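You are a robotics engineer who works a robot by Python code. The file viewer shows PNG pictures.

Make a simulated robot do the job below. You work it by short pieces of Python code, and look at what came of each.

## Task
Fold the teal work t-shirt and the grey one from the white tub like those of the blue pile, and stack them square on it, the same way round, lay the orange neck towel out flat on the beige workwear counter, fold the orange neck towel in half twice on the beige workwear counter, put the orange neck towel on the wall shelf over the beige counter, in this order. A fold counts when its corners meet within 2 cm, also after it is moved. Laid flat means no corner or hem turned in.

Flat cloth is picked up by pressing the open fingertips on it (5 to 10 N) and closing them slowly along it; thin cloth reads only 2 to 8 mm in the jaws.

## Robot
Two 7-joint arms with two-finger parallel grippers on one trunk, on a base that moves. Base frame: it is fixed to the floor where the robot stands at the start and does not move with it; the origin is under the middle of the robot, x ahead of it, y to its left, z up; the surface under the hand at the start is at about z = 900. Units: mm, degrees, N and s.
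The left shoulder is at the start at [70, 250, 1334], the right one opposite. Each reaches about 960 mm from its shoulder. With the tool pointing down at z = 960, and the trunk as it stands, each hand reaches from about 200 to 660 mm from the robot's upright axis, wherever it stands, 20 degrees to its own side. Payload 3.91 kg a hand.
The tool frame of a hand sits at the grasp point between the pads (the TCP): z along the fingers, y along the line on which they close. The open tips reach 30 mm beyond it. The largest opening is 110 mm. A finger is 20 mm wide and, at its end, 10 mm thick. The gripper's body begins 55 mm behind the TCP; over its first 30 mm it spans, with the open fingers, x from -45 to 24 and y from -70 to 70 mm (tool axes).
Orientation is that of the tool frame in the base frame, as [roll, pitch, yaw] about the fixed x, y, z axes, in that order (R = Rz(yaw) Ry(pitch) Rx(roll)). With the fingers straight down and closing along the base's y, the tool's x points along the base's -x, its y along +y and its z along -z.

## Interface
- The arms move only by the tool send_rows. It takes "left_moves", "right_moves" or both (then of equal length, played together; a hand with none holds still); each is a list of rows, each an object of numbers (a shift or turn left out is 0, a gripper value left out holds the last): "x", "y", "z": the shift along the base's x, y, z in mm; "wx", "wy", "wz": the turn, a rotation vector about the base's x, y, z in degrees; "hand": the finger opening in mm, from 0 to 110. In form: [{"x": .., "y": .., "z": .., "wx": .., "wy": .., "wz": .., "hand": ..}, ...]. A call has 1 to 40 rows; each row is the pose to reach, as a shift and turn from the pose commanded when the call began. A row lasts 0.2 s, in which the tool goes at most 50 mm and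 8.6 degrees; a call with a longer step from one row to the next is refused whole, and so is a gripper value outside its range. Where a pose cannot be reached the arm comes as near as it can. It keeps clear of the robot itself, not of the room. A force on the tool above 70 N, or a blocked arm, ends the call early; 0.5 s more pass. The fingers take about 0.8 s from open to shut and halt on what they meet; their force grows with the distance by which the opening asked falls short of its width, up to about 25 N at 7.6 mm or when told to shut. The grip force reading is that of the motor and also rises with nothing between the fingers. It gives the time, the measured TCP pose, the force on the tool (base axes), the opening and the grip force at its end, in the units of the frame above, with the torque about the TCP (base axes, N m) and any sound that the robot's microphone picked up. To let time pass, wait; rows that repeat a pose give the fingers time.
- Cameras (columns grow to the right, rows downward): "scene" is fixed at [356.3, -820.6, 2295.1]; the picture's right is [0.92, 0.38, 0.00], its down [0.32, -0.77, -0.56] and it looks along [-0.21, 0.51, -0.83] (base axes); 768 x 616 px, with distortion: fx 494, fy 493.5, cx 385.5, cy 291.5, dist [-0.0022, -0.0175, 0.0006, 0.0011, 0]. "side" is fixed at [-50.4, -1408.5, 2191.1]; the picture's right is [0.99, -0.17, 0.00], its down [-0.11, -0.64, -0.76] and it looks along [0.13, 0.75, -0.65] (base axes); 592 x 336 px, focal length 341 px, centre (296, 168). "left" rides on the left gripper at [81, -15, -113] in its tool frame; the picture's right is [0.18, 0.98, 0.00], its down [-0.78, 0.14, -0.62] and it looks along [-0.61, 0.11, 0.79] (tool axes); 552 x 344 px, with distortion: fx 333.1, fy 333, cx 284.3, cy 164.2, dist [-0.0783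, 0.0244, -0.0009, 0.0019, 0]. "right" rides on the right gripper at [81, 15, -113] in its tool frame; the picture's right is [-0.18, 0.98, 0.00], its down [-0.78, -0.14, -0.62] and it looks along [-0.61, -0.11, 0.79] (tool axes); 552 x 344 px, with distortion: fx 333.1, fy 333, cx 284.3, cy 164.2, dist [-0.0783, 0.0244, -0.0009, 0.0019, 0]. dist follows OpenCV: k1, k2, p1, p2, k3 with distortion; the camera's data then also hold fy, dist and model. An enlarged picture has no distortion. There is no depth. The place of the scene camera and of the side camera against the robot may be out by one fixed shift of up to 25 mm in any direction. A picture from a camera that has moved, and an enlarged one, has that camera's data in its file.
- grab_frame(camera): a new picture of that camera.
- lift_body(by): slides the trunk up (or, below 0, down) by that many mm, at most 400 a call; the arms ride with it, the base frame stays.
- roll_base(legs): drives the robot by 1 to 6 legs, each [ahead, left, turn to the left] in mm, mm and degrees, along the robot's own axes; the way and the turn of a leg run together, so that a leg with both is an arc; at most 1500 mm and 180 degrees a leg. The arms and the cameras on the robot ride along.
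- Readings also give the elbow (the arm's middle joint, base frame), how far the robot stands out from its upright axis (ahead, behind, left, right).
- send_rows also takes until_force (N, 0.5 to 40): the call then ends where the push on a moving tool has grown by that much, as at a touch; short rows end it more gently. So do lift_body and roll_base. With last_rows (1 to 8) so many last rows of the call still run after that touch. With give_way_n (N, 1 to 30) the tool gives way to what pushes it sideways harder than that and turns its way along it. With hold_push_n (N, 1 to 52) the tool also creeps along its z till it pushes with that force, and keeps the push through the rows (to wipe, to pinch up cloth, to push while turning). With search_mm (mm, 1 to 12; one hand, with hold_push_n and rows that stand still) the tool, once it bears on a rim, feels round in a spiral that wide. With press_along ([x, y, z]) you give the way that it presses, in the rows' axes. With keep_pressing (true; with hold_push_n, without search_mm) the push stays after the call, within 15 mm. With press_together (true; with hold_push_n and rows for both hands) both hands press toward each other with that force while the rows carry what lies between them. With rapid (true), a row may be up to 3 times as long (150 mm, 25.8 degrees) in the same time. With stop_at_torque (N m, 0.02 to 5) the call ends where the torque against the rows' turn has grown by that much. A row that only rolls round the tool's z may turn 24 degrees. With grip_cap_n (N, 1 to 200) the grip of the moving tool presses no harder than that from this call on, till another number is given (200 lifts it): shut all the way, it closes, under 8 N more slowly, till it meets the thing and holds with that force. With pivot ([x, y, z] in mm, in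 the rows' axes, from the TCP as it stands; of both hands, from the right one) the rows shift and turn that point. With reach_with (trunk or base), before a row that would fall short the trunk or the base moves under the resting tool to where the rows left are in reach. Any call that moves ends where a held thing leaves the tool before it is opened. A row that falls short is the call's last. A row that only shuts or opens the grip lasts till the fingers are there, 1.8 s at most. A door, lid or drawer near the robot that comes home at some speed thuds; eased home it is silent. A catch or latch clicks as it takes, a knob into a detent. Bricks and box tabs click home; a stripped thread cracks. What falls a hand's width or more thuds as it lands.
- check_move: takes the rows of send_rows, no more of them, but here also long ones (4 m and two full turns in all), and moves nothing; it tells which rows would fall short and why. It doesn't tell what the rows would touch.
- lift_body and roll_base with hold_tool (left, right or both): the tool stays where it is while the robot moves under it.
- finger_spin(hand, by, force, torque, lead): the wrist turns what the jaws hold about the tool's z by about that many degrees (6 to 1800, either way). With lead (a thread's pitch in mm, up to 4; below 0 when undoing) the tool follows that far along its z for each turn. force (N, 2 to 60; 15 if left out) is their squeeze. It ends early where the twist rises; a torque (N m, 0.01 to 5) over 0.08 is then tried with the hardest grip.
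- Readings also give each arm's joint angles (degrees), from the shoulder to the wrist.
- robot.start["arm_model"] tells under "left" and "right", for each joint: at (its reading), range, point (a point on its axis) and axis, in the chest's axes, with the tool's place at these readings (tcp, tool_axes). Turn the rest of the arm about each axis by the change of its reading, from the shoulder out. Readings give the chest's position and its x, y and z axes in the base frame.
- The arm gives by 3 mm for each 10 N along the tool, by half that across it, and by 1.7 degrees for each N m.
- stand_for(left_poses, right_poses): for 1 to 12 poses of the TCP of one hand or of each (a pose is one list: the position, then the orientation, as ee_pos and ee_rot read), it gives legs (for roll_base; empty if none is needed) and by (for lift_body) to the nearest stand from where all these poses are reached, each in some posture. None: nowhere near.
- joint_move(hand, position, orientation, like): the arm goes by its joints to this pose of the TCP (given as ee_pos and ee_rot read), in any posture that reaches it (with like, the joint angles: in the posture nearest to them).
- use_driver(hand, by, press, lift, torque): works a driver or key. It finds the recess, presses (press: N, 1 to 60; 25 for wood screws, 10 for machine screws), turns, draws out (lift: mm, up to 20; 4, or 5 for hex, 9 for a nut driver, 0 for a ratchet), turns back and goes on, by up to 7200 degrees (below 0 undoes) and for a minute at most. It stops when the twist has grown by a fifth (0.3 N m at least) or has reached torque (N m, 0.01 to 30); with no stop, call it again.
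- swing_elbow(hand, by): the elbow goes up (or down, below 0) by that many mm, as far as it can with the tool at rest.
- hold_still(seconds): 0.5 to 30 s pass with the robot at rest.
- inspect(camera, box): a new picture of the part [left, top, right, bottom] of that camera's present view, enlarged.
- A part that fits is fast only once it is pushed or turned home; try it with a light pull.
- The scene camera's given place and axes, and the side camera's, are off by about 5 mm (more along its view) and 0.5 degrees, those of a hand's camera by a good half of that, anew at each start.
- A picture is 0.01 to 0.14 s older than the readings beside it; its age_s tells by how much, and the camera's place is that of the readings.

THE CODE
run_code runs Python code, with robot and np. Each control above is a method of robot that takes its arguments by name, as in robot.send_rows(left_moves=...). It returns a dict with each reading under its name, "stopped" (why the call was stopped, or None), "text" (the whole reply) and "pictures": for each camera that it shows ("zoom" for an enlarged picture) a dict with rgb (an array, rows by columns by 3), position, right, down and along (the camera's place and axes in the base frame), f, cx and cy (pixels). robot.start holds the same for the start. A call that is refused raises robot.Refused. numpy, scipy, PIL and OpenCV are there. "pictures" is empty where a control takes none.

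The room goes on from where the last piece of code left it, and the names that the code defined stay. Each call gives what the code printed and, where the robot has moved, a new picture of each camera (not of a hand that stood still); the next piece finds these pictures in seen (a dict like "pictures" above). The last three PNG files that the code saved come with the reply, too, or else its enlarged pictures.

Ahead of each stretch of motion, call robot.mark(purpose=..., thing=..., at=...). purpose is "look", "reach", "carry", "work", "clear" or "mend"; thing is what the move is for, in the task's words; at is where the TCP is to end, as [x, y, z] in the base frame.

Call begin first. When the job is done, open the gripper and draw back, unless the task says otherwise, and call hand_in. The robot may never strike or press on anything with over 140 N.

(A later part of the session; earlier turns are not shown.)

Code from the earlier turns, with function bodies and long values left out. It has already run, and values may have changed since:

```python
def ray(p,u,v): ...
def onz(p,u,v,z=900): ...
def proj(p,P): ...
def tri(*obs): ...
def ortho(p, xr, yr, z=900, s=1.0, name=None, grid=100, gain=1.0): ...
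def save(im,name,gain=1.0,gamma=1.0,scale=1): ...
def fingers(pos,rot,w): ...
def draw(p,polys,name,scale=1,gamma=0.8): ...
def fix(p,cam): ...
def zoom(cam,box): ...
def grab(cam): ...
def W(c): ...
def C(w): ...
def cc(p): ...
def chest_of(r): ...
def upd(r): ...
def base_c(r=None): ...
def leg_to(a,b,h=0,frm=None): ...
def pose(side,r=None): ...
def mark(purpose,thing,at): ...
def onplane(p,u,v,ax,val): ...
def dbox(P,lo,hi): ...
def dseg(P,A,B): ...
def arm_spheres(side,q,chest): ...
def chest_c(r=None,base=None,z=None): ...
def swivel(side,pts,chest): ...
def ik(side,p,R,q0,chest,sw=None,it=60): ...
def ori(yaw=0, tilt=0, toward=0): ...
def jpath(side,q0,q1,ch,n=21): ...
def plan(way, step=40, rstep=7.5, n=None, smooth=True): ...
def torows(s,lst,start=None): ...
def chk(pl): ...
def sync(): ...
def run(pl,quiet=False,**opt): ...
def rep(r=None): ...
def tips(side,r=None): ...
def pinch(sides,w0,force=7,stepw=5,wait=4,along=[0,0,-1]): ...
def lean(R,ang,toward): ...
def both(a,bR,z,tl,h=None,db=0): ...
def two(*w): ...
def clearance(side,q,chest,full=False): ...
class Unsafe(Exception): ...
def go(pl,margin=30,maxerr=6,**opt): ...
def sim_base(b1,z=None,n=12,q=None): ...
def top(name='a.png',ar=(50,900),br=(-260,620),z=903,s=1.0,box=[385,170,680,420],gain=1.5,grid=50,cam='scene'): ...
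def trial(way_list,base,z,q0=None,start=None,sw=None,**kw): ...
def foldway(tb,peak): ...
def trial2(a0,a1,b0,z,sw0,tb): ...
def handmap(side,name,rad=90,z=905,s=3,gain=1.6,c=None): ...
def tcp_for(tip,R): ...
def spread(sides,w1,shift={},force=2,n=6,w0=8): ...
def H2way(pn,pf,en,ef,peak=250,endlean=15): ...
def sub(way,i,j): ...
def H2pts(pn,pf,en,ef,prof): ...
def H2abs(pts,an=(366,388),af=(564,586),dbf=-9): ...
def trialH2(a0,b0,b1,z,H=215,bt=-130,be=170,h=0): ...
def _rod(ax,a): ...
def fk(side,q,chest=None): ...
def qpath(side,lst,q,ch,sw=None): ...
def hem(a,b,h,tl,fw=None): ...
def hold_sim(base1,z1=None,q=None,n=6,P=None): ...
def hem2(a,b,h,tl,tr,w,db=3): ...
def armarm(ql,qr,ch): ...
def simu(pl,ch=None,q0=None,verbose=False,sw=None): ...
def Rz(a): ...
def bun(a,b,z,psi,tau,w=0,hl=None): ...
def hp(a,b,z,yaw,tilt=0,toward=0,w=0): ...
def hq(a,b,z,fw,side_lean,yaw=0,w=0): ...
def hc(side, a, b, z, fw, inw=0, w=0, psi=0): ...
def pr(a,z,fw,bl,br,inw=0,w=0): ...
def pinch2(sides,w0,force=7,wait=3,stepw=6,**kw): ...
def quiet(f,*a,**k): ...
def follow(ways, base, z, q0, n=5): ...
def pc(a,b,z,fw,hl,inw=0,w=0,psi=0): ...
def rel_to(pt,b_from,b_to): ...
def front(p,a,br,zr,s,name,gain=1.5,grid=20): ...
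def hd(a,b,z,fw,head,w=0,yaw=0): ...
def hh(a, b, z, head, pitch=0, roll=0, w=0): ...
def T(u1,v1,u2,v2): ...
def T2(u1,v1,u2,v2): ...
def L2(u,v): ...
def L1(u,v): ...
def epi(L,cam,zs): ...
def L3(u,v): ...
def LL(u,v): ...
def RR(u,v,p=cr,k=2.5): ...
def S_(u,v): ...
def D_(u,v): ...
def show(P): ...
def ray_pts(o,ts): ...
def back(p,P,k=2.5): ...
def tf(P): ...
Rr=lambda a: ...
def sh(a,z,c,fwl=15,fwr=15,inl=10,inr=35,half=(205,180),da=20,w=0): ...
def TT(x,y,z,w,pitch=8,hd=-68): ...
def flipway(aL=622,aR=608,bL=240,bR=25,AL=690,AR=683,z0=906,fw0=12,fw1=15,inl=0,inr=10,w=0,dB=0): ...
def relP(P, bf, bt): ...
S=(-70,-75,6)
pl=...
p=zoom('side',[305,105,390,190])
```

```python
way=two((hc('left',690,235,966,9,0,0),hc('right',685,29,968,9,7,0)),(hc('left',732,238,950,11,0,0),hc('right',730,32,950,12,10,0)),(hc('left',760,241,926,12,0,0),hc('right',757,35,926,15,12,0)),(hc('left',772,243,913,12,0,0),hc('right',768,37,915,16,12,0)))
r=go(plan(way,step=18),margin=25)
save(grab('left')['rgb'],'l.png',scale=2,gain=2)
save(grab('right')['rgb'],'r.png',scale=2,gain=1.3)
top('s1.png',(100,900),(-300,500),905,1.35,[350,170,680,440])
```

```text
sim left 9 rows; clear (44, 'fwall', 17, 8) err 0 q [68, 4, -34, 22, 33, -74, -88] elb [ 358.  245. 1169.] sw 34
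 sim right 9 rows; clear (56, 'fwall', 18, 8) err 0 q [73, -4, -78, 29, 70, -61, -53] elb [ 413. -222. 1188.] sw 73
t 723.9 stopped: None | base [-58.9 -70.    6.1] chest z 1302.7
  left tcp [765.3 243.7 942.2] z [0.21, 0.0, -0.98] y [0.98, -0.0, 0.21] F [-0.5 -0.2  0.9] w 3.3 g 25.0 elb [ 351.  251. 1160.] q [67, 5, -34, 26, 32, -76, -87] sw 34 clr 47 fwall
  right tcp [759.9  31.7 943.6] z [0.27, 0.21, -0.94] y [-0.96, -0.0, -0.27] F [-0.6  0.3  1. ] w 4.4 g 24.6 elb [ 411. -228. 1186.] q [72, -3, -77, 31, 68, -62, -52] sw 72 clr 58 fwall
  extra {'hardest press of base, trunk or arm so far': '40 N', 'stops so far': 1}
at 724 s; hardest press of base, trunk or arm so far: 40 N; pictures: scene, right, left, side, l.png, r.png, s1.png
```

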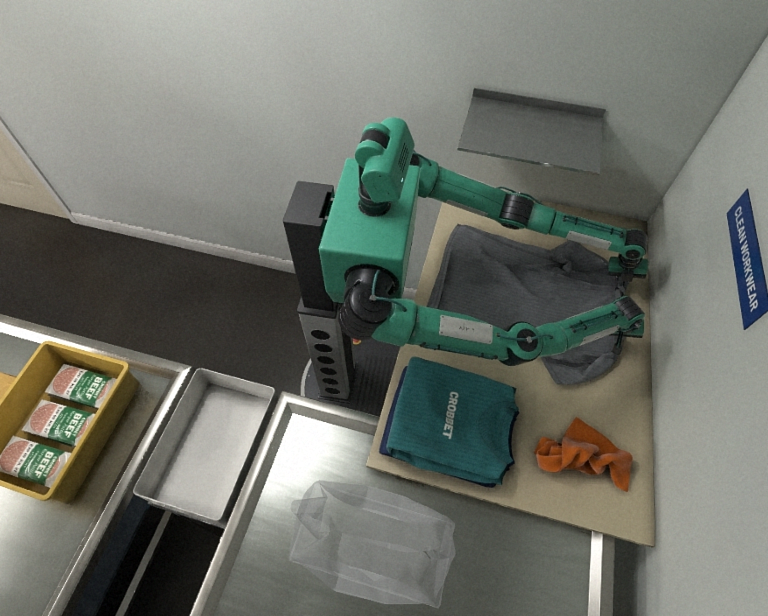

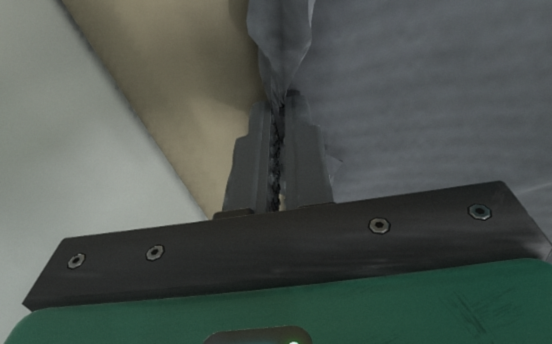

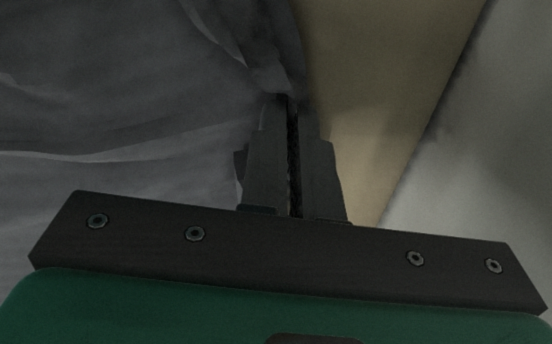

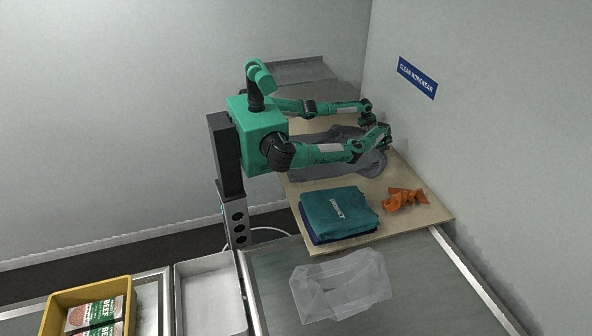

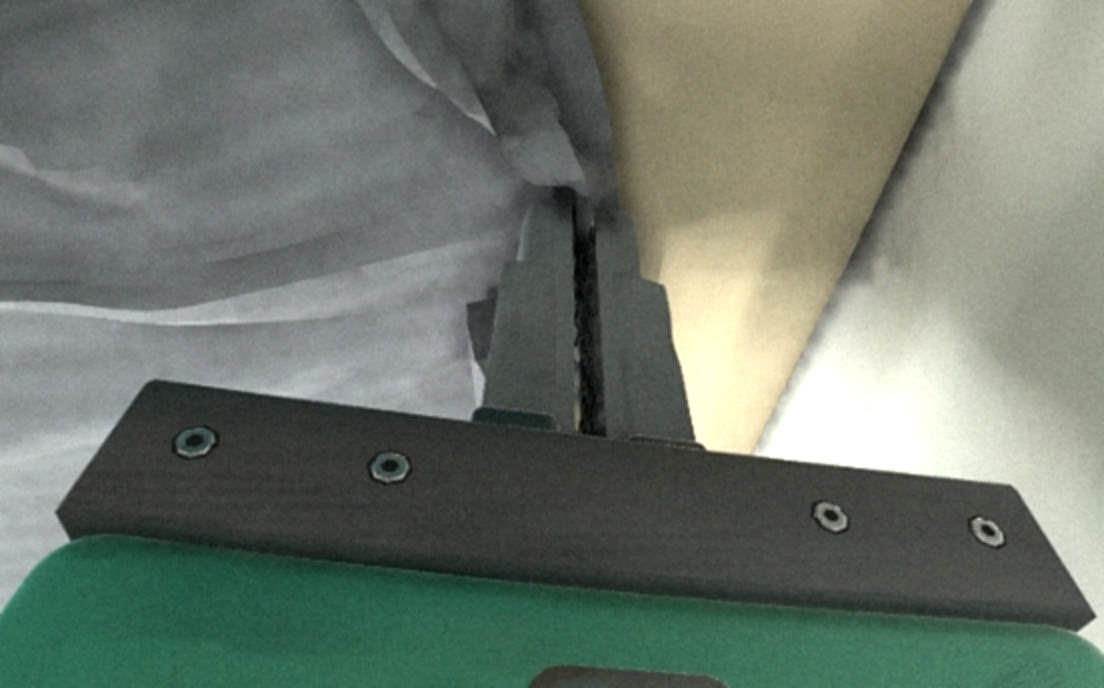

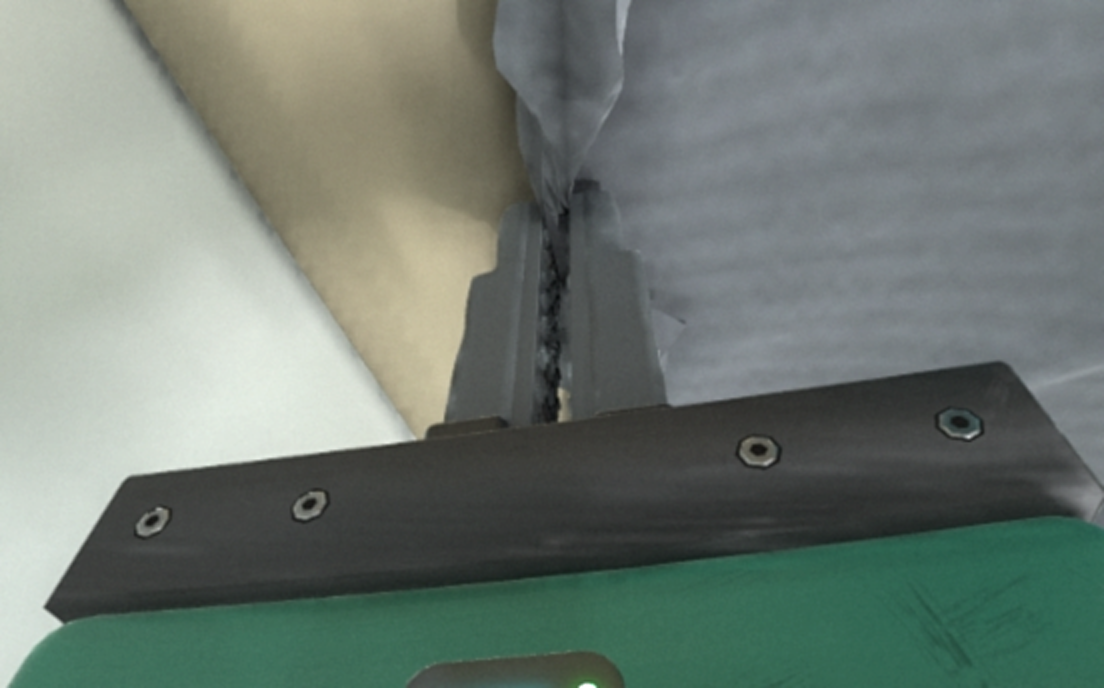

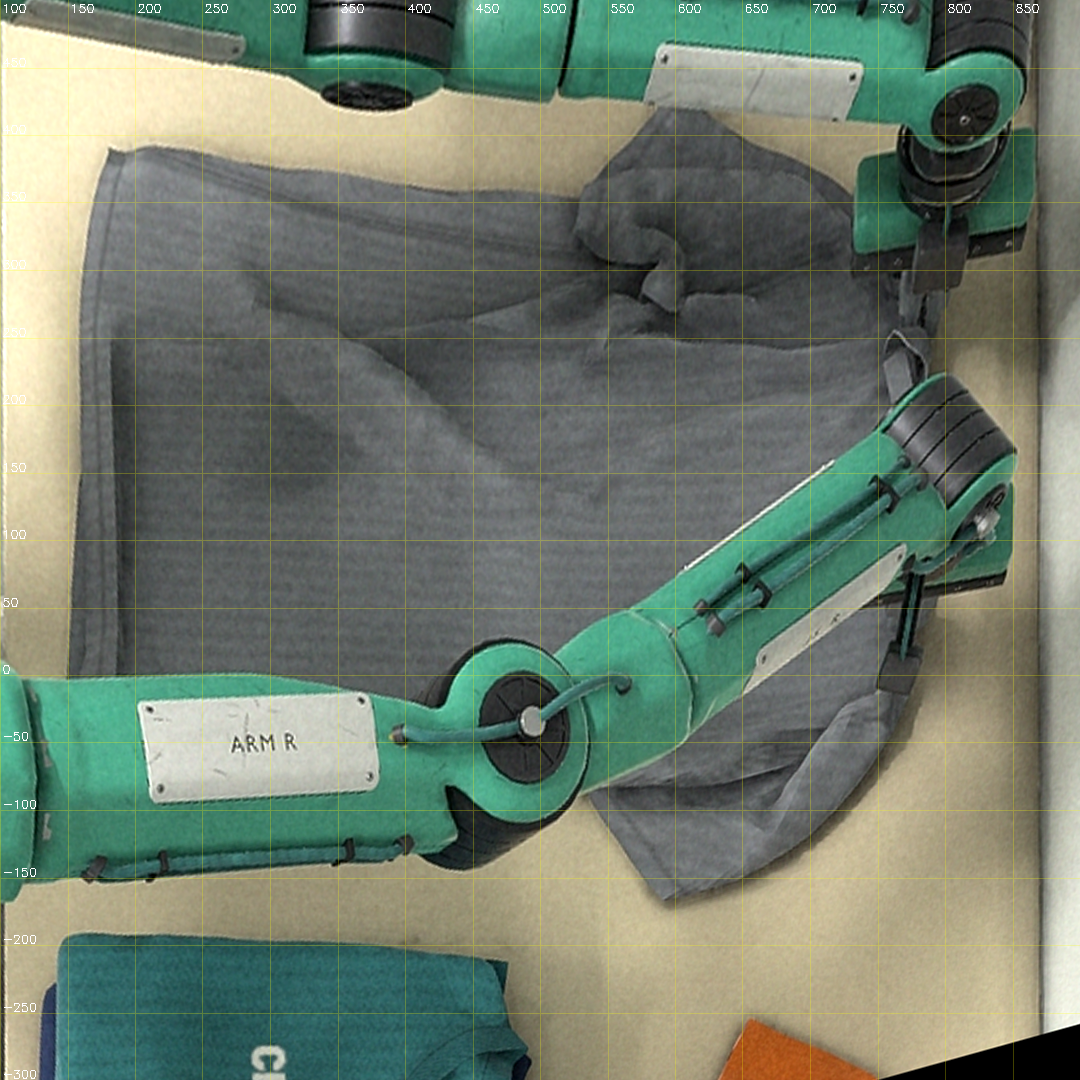

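```python
mark('clear','grey t-shirt',(740,240,990))
way=two((hc('left',773,243,911,13,0,20),hc('right',769,37,913,17,12,20)),(hc('left',775,243,911,14,0,24),hc('right',771,37,913,18,12,24)),(hc('left',790,243,916,18,0,24),hc('right',786,37,918,23,12,24)),(hc('left',792,243,945,22,0,24),hc('right',786,35,947,26,12,24)))
pl=plan(way,step=14); o=simu(pl)
```

```text
sim left 4 rows; clear (38, 'fwall', 17, 1) err 0 q [63, 8, -34, 37, 31, -72, -83] elb [ 340.  273. 1139.] sw 34
 sim right 4 rows; clear (51, 'fwall', 18, 1) err 0 q [73, 2, -80, 41, 61, -57, -44] elb [ 421. -258. 1190.] sw 76
at 724 s; hardest press of base, trunk or arm so far: 40 N; pictures: none, as the robot has not moved
```

```python
r=upd(robot.send_rows(left_moves=[{'z':-1,'hand':22}]*2,right_moves=[{'z':-1,'hand':22}]*2)); sync()
way=two((hc('left',790,243,915,17,0,22),hc('right',786,37,917,22,12,22)),(hc('left',793,243,945,22,0,22),hc('right',788,35,947,26,12,22)),(hc('left',765,270,990,26,0,30),hc('right',750,-40,1000,26,8,30)))
r=go(plan(way,step=16),margin=25)
save(grab('left')['rgb'],'l.png',scale=2,gain=2)
save(grab('right')['rgb'],'r.png',scale=2,gain=1.3)
top('s1.png',(100,900),(-300,500),905,1.35,[350,170,680,440])
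```

```text
sim left 9 rows; clear (35, 'fwall', 17, 0) err 0 q [58, 16, -32, 56, 32, -79, -80] elb [ 310.  323. 1111.] sw 36
 sim right 9 rows; clear (49, 'fwall', 18, 0) err 0 q [76, 17, -82, 66, 59, -67, -33] elb [ 426. -362. 1211.] sw 79
t 728.1 stopped: None | base [-58.9 -70.    6.1] chest z 1303.5
  left tcp [ 751.7  269.5 1017.6] z [0.44, 0.0, -0.9] y [0.9, 0.01, 0.44] F [-0.6  0.4  0.4] w 30.3 g 0.0 elb [ 304.  324. 1110.] q [58, 16, -32, 58, 31, -79, -79] sw 36 clr 47 shelf
  right tcp [ 737.2  -44.7 1026.6] z [0.44, 0.14, -0.89] y [-0.9, -0.0, -0.44] F [-0.8 -0.1  0.3] w 30.3 g 0.0 elb [ 424. -367. 1220.] q [77, 17, -84, 67, 60, -66, -32] sw 81 clr 96 fwall
  extra {'hardest press of base, trunk or arm so far': '40 N', 'stops so far': 1}
at 728 s; hardest press of base, trunk or arm so far: 40 N; pictures: scene, right, left, side, l.png, r.png, s1.png
```

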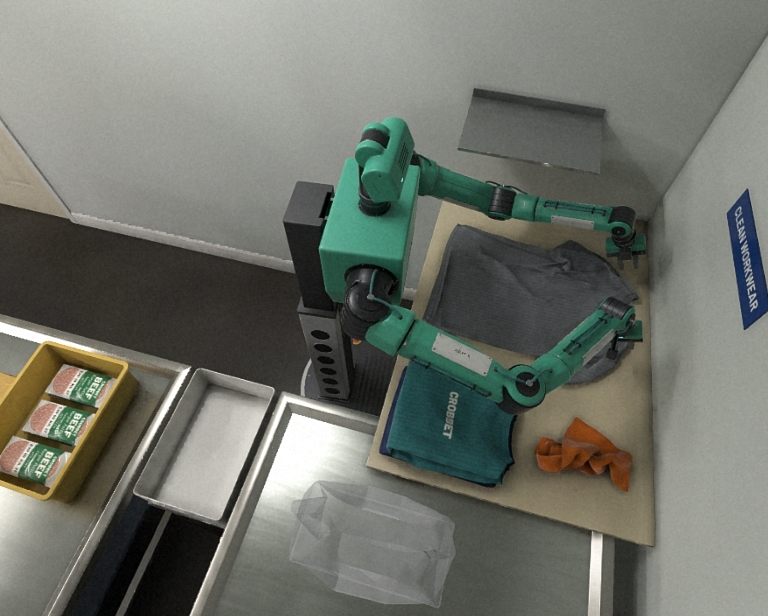

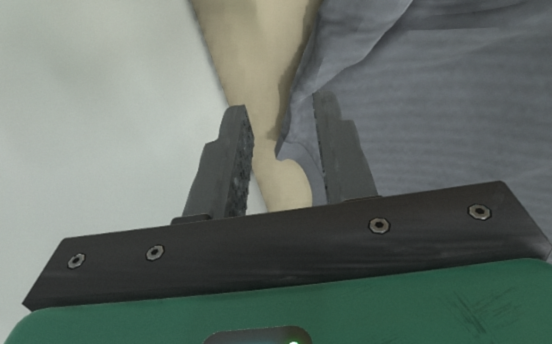

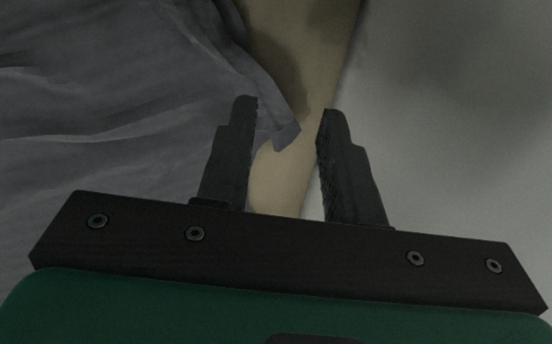

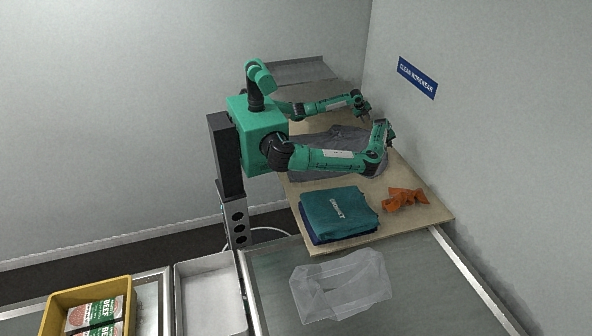

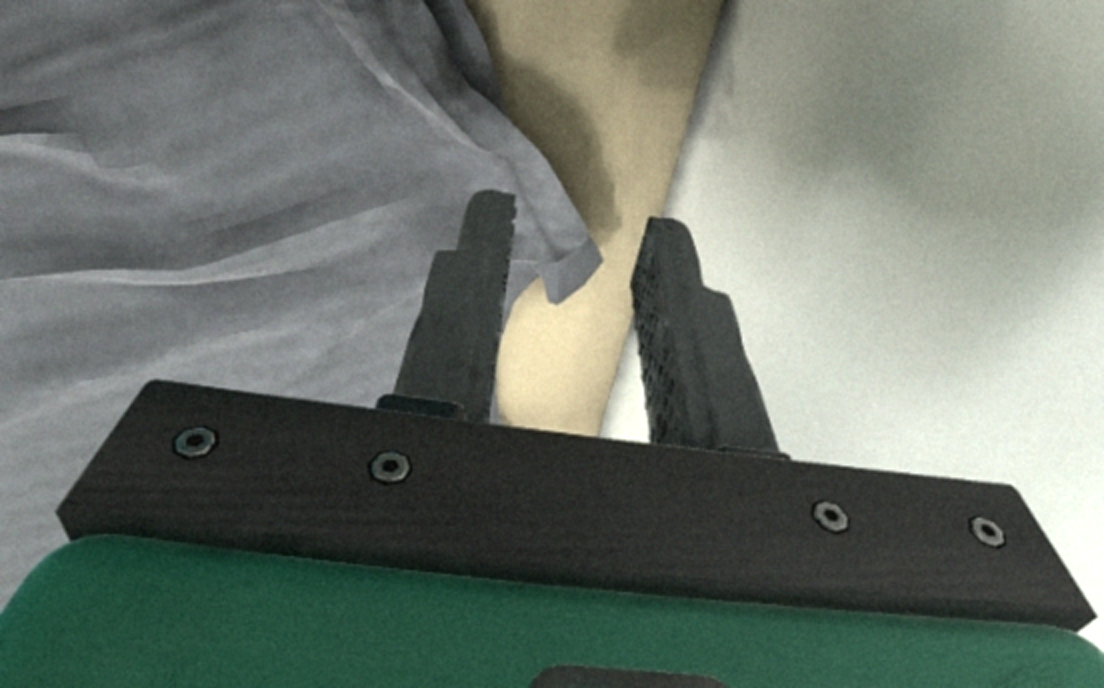

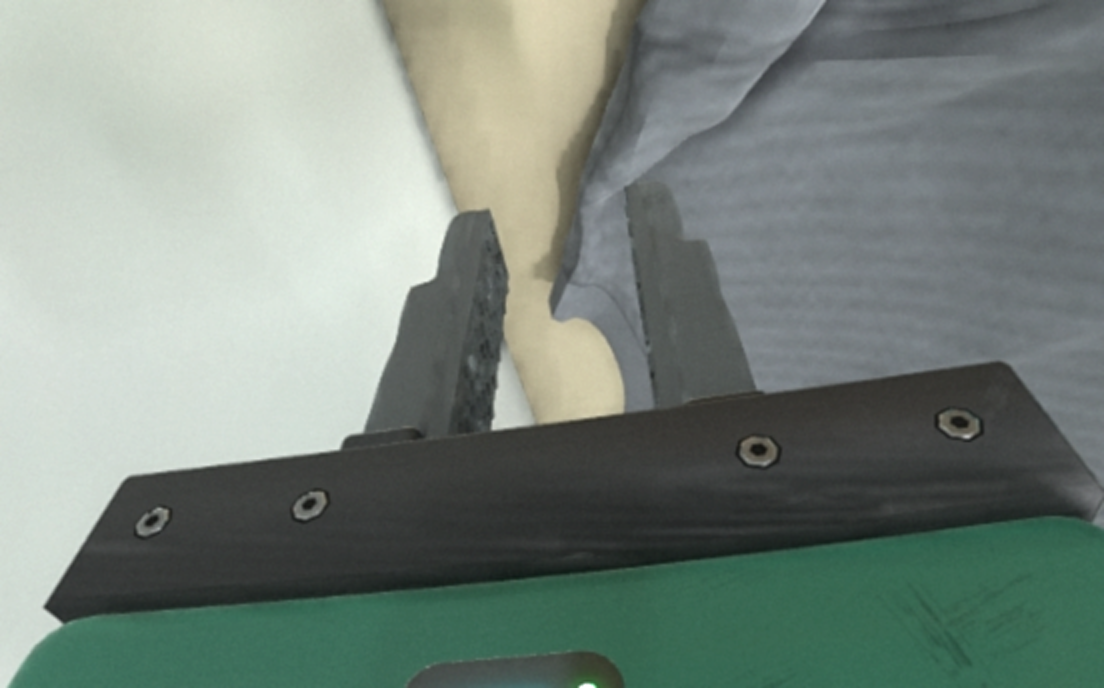

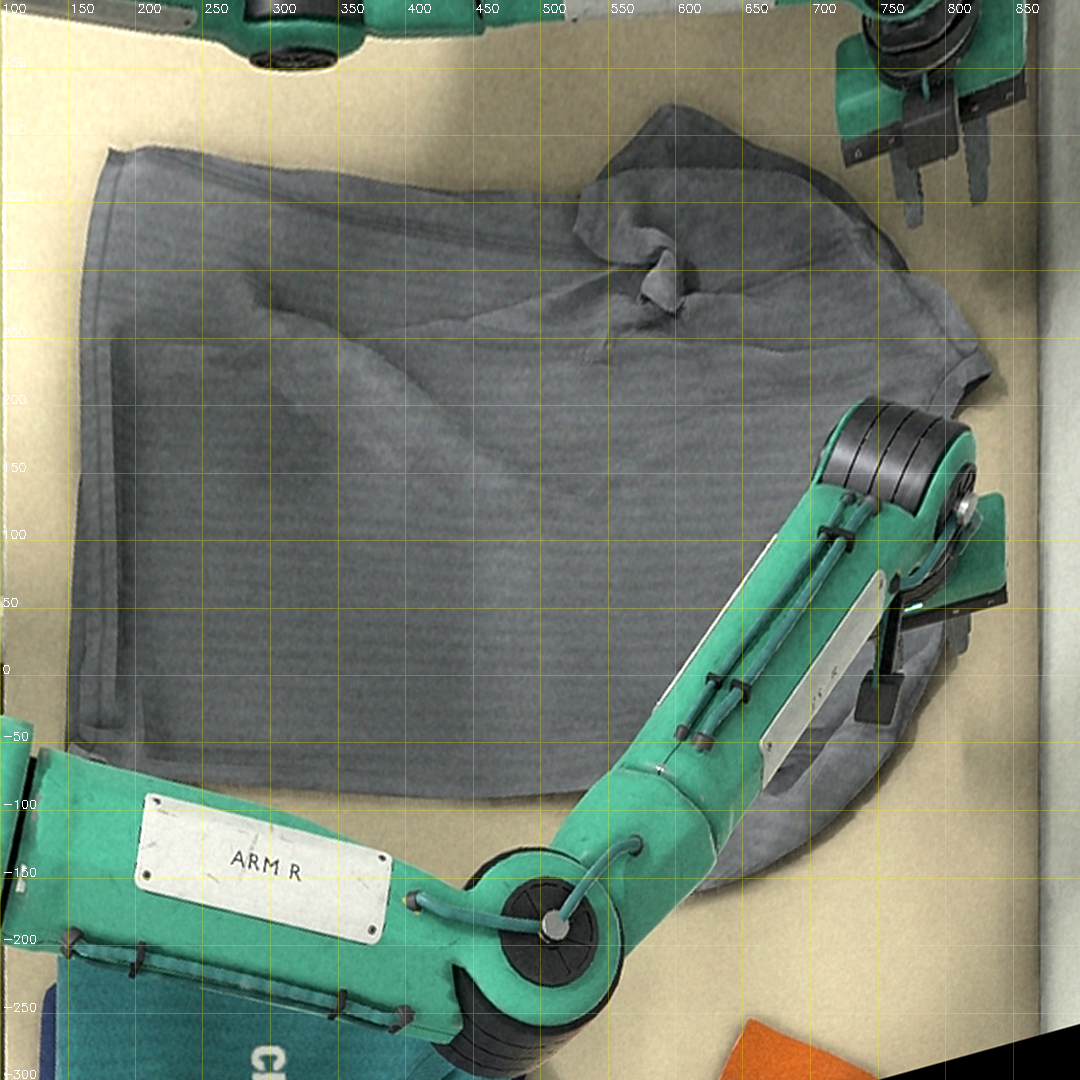

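```python
top('s1.png',(490,800),(170,450),912,3.4,[540,228,625,305],gain=2.0,grid=25)
p=zoom('scene',[543,232,603,292]); save(p['rgb'],'s2.png',gain=2.2,scale=1.6); ps=cc(p)
p=zoom('side',[318,112,368,152]); save(p['rgb'],'s.png',gain=2.0,scale=1.8); pd=cc(p)
print(ps['rgb'].shape,pd['rgb'].shape)
```

```text
(614, 768, 3) (336, 592, 3)
at 728 s; hardest press of base, trunk or arm so far: 40 N; pictures: s1.png, s2.png, s.png
```

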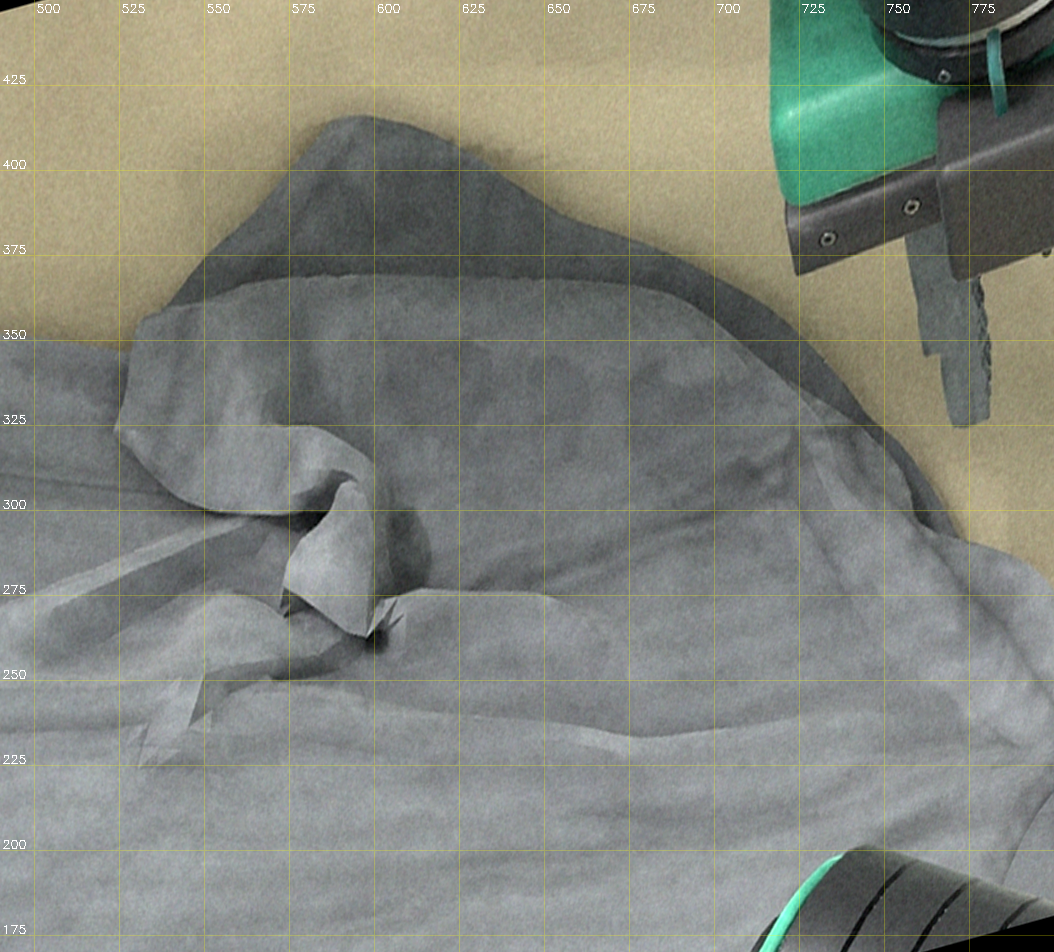

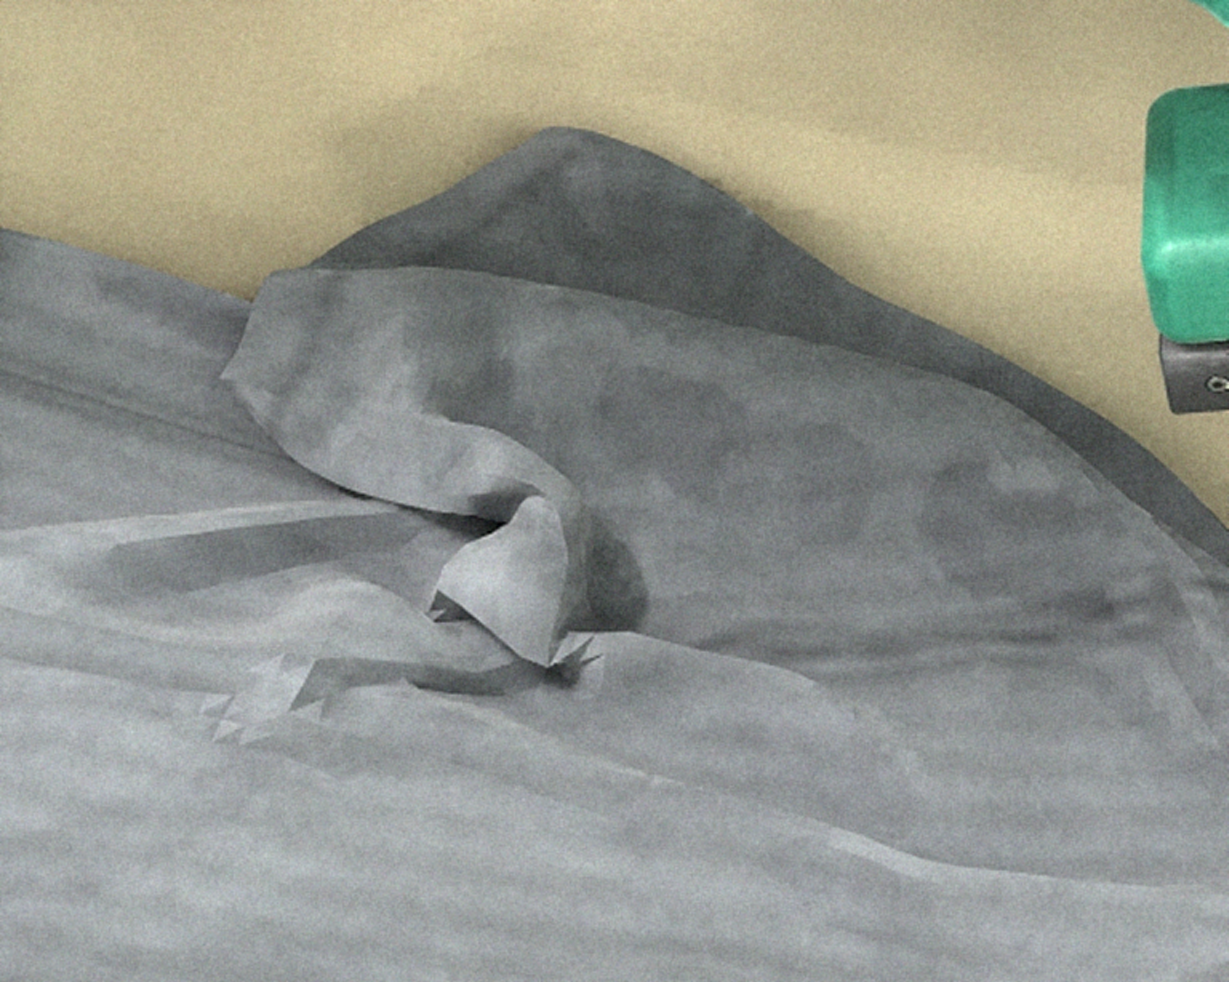

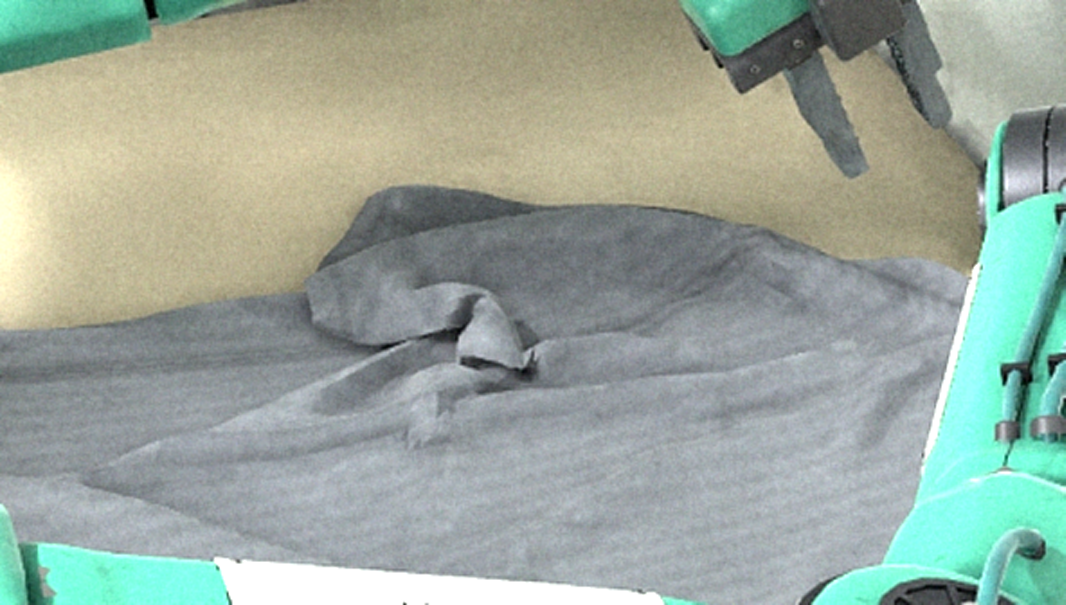

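```python
bb=base_c(); zc=1303
for fw,sl in ((0,-12),(8,-15),(0,-20)):
    print('fw',fw,'sl',sl)
    w1=two((hq(690,330,955,12,sl/2,-40,40),hq(670,-110,985,14,0,40,40)),(hq(600,400,940,fw,sl,0,40),hq(603,-153,955,5,0,0,40)))
    w2=two((hq(600,400,901,fw,sl,0,40),hq(603,-153,903,5,0,0,40)))
    w3=two((hq(620,430,930,fw,sl,0,0),hq(620,-170,935,5,5,0,0)),(hq(665,490,925,fw,sl-5,0,0),hq(665,-205,930,5,8,0,0)))
    q=trial([w1,w2,w3],bb,zc)
show(hq(0,0,0,0,0,-40)); show(hc('left',0,0,0,0,0)); show(hq(0,0,0,0,0,40)); show(hc('right',0,0,0,0,0))
```

```text
fw 0 sl -12
 sim left 13 rows; clear (37, 'strut', 14, 12) err 0 q [47, 22, -6, 60, 32, -109, -8] elb [ 251.  363. 1063.] sw 19
 sim right 13 rows; clear (105, 'fwall', 18, 0) err 0 q [65, 30, -72, 87, 64, -91, 59] elb [ 378. -461. 1160.] sw 72
 sim left 2 rows; clear (51, 'strut', 14, 0) err 0 q [45, 21, -6, 57, 32, -105, -10] elb [ 245.  358. 1054.] sw 20
 sim right 2 rows; clear (67, 'counter', 18, 1) err 0 q [62, 29, -74, 84, 61, -86, 58] elb [ 371. -456. 1139.] sw 73
 sim left 4 rows; clear (-30, 'shelf', 5, 3) err 23 q [75, 22, -10, 3, 30, -87, -30] elb [ 330.  371. 1228.] sw -164
 sim right 4 rows; clear (88, 'counter', 18, 3) err 0 q [63, 33, -68, 75, 69, -81, 44] elb [ 367. -480. 1154.] sw 72
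fw 8 sl -15
 sim left 13 rows; clear (21, 'strut', 14, 12) err 0 q [42, 22, -1, 67, 36, -105, -8] elb [ 227.  365. 1041.] sw 18
 sim right 13 rows; clear (104, 'fwall', 18, 0) err 0 q [65, 30, -72, 87, 64, -91, 59] elb [ 378. -461. 1160.] sw 72
 sim left 2 rows; clear (37, 'strut', 14, 0) err 0 q [40, 22, -2, 64, 35, -101, -10] elb [ 220.  361. 1032.] sw 18
 sim right 2 rows; clear (67, 'counter', 18, 1) err 0 q [62, 29, -74, 84, 61, -86, 58] elb [ 371. -456. 1139.] sw 73
 sim left 4 rows; clear (-26, 'lwall', 14, 3) err 2 q [73, 24, -5, 5, 33, -83, -31] elb [ 321.  382. 1216.] sw -167
 sim right 4 rows; clear (88, 'counter', 18, 3) err 0 q [63, 33, -68, 75, 69, -81, 44] elb [ 367. -480. 1154.] sw 72
fw 0 sl -20
 sim left 14 rows; clear (32, 'strut', 14, 13) err 0 q [48, 22, -3, 56, 38, -110, -10] elb [ 254.  367. 1070.] sw 17
 sim right 14 rows; clear (104, 'fwall', 18, 0) err 0 q [65, 30, -72, 87, 64, -91, 59] elb [ 378. -461. 1160.] sw 72
 sim left 2 rows; clear (46, 'counter', 17, 1) err 0 q [47, 22, -3, 52, 37, -105, -12] elb [ 250.  363. 1063.] sw 18
 sim right 2 rows; clear (67, 'counter', 18, 1) err 0 q [62, 29, -74, 84, 61, -86, 58] elb [ 371. -456. 1139.] sw 73
 sim left 4 rows; clear (-27, 'lwall', 14, 3) err 42 q [68, 25, -7, 15, 36, -96, -29] elb [ 310.  386. 1187.] sw 15
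 sim right 4 rows; clear (88, 'counter', 18, 3) err 0 q [63, 33, -68, 75, 69, -81, 44] elb [ 367. -480. 1154.] sw 72
[ 0.  0. 30.] x [-0.8  0.6  0. ] y [0.6 0.8 0. ] z [ 0.  0. -1.]
[ 0.  0. 30.] x [-0.  1.  0.] y [1. 0. 0.] z [ 0.  0. -1.]
[ 0.  0. 30.] x [-0.8 -0.6  0. ] y [-0.6  0.8  0. ] z [ 0.  0. -1.]
[ 0.  0. 30.] x [-0. -1.  0.] y [-1.  0.  0.] z [ 0.  0. -1.]
at 728 s; hardest press of base, trunk or arm so far: 40 N; pictures: none, as the robot has not moved
```

```python
for fw,sl in ((0,8),(5,14),(-4,4)):
    print('fw',fw,'sl',sl)
    w1=two((hq(690,330,955,12,sl/2,-40,40),hq(670,-110,985,14,0,40,40)),(hq(600,400,938,fw,sl,0,40),hq(603,-153,955,5,0,0,40)))
    w2=two((hq(600,400,901,fw,sl,0,40),hq(603,-153,903,5,0,0,40)))
    w3=two((hq(620,430,930,fw+3,sl+5,0,0),hq(620,-170,935,5,0,0,0)),(hq(665,490,925,fw+8,22,0,0),hq(665,-205,930,5,0,0,0)))
    q=trial([w1,w2,w3],bb,zc)
```

```text
fw 0 sl 8
 sim left 13 rows; clear (50, 'shelf', 3, 0) err 0 q [45, 21, -14, 68, 17, -109, -4] elb [ 245.  352. 1050.] sw 25
 sim right 13 rows; clear (105, 'fwall', 18, 0) err 0 q [65, 30, -72, 87, 64, -91, 59] elb [ 378. -461. 1160.] sw 72
 sim left 2 rows; clear (59, 'counter', 18, 1) err 0 q [43, 20, -14, 65, 17, -105, -4] elb [ 239.  347. 1040.] sw 25
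 sim right 2 rows; clear (67, 'counter', 18, 1) err 0 q [62, 29, -74, 84, 61, -86, 58] elb [ 371. -456. 1139.] sw 73
 sim left 3 rows; clear (45, 'shelf', 3, 2) err 0 q [52, 22, -20, 52, 9, -88, -8] elb [ 269.  364. 1086.] sw 30
 sim right 3 rows; clear (94, 'counter', 17, 2) err 0 q [66, 31, -72, 74, 65, -86, 47] elb [ 379. -462. 1162.] sw 74
fw 5 sl 14
 sim left 13 rows; clear (50, 'shelf', 3, 0) err 0 q [41, 21, -15, 74, 13, -106, -3] elb [ 229.  353. 1035.] sw 27
 sim right 13 rows; clear (105, 'fwall', 18, 0) err 0 q [65, 30, -72, 87, 64, -91, 59] elb [ 378. -461. 1160.] sw 72
 sim left 2 rows; clear (53, 'counter', 18, 1) err 0 q [39, 21, -16, 72, 12, -102, -3] elb [ 221.  348. 1025.] sw 27
 sim right 2 rows; clear (67, 'counter', 18, 1) err 0 q [62, 29, -74, 84, 61, -86, 58] elb [ 371. -456. 1139.] sw 73
 sim left 3 rows; clear (51, 'shelf', 3, 2) err 0 q [48, 23, -18, 57, 9, -86, -9] elb [ 251.  369. 1069.] sw 30
 sim right 3 rows; clear (94, 'counter', 17, 2) err 0 q [66, 31, -72, 74, 65, -86, 47] elb [ 379. -462. 1162.] sw 74
fw -4 sl 4
 sim left 13 rows; clear (50, 'shelf', 3, 0) err 0 q [48, 20, -13, 63, 20, -111, -5] elb [ 258.  351. 1064.] sw 24
 sim right 13 rows; clear (105, 'fwall', 18, 0) err 0 q [65, 30, -72, 87, 64, -91, 59] elb [ 378. -461. 1160.] sw 72
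 sim left 2 rows; clear (59, 'shelf', 3, 0) err 0 q [46, 20, -14, 60, 20, -107, -6] elb [ 253.  346. 1054.] sw 24
 sim right 2 rows; clear (67, 'counter', 18, 1) err 0 q [62, 29, -74, 84, 61, -86, 58] elb [ 371. -456. 1139.] sw 73
 sim left 3 rows; clear (40, 'shelf', 4, 2) err 0 q [55, 21, -22, 46, 9, -90, -8] elb [ 283.  358. 1102.] sw 31
 sim right 3 rows; clear (94, 'counter', 17, 2) err 0 q [66, 31, -72, 74, 65, -86, 47] elb [ 379. -462. 1162.] sw 74
at 728 s; hardest press of base, trunk or arm so far: 40 N; pictures: none, as the robot has not moved
```

```python
mark('reach','grey t-shirt',(600,400,901))
w1=two((hq(690,330,965,12,4,-40,40),hq(670,-110,985,14,0,40,40)),(hq(602,398,945,3,8,0,40),hq(606,-150,955,5,0,0,40)))
r=go(plan(w1),margin=30)
handmap('left','l.png',rad=110,z=906,s=4,gain=2.4,c=(600,380))
handmap('right','r.png',rad=110,z=905,s=4,gain=1.4,c=(610,-130))
top('s1.png',(100,900),(-300,500),905,1.35,[350,170,680,440])
```

```text
sim left 13 rows; clear (48, 'shelf', 3, 0) err 0 q [43, 21, -13, 72, 17, -108, -4] elb [ 240.  354. 1043.] sw 24
 sim right 13 rows; clear (100, 'fwall', 18, 0) err 0 q [65, 30, -72, 87, 64, -91, 59] elb [ 382. -459. 1160.] sw 72
t 731.4 stopped: None | base [-58.9 -70.    6.1] chest z 1302.2
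  left tcp [599.9 394.  974.9] z [0.06, 0.14, -0.99] y [0.0, 0.99, 0.14] F [-0.7  0.3  0.3] w 40.3 g 0.1 elb [ 235.  353. 1041.] q [43, 21, -13, 73, 17, -109, -4] sw 24 clr 48 shelf
  right tcp [ 603.6 -150.1  986.1] z [0.09, 0.0, -1.0] y [-0.0, 1.0, -0.0] F [-0.5 -0.   0.6] w 40.3 g 0.0 elb [ 380. -462. 1161.] q [66, 31, -72, 88, 64, -91, 60] sw 72 clr 109 pile
  extra {'hardest press of base, trunk or arm so far': '40 N', 'stops so far': 1}
left tips [601.6 398.2 945.2]
right tips [ 606.2 -150.   956.2]
at 731 s; hardest press of base, trunk or arm so far: 40 N; pictures: scene, right, left, side, l.png, r.png, s1.png
```

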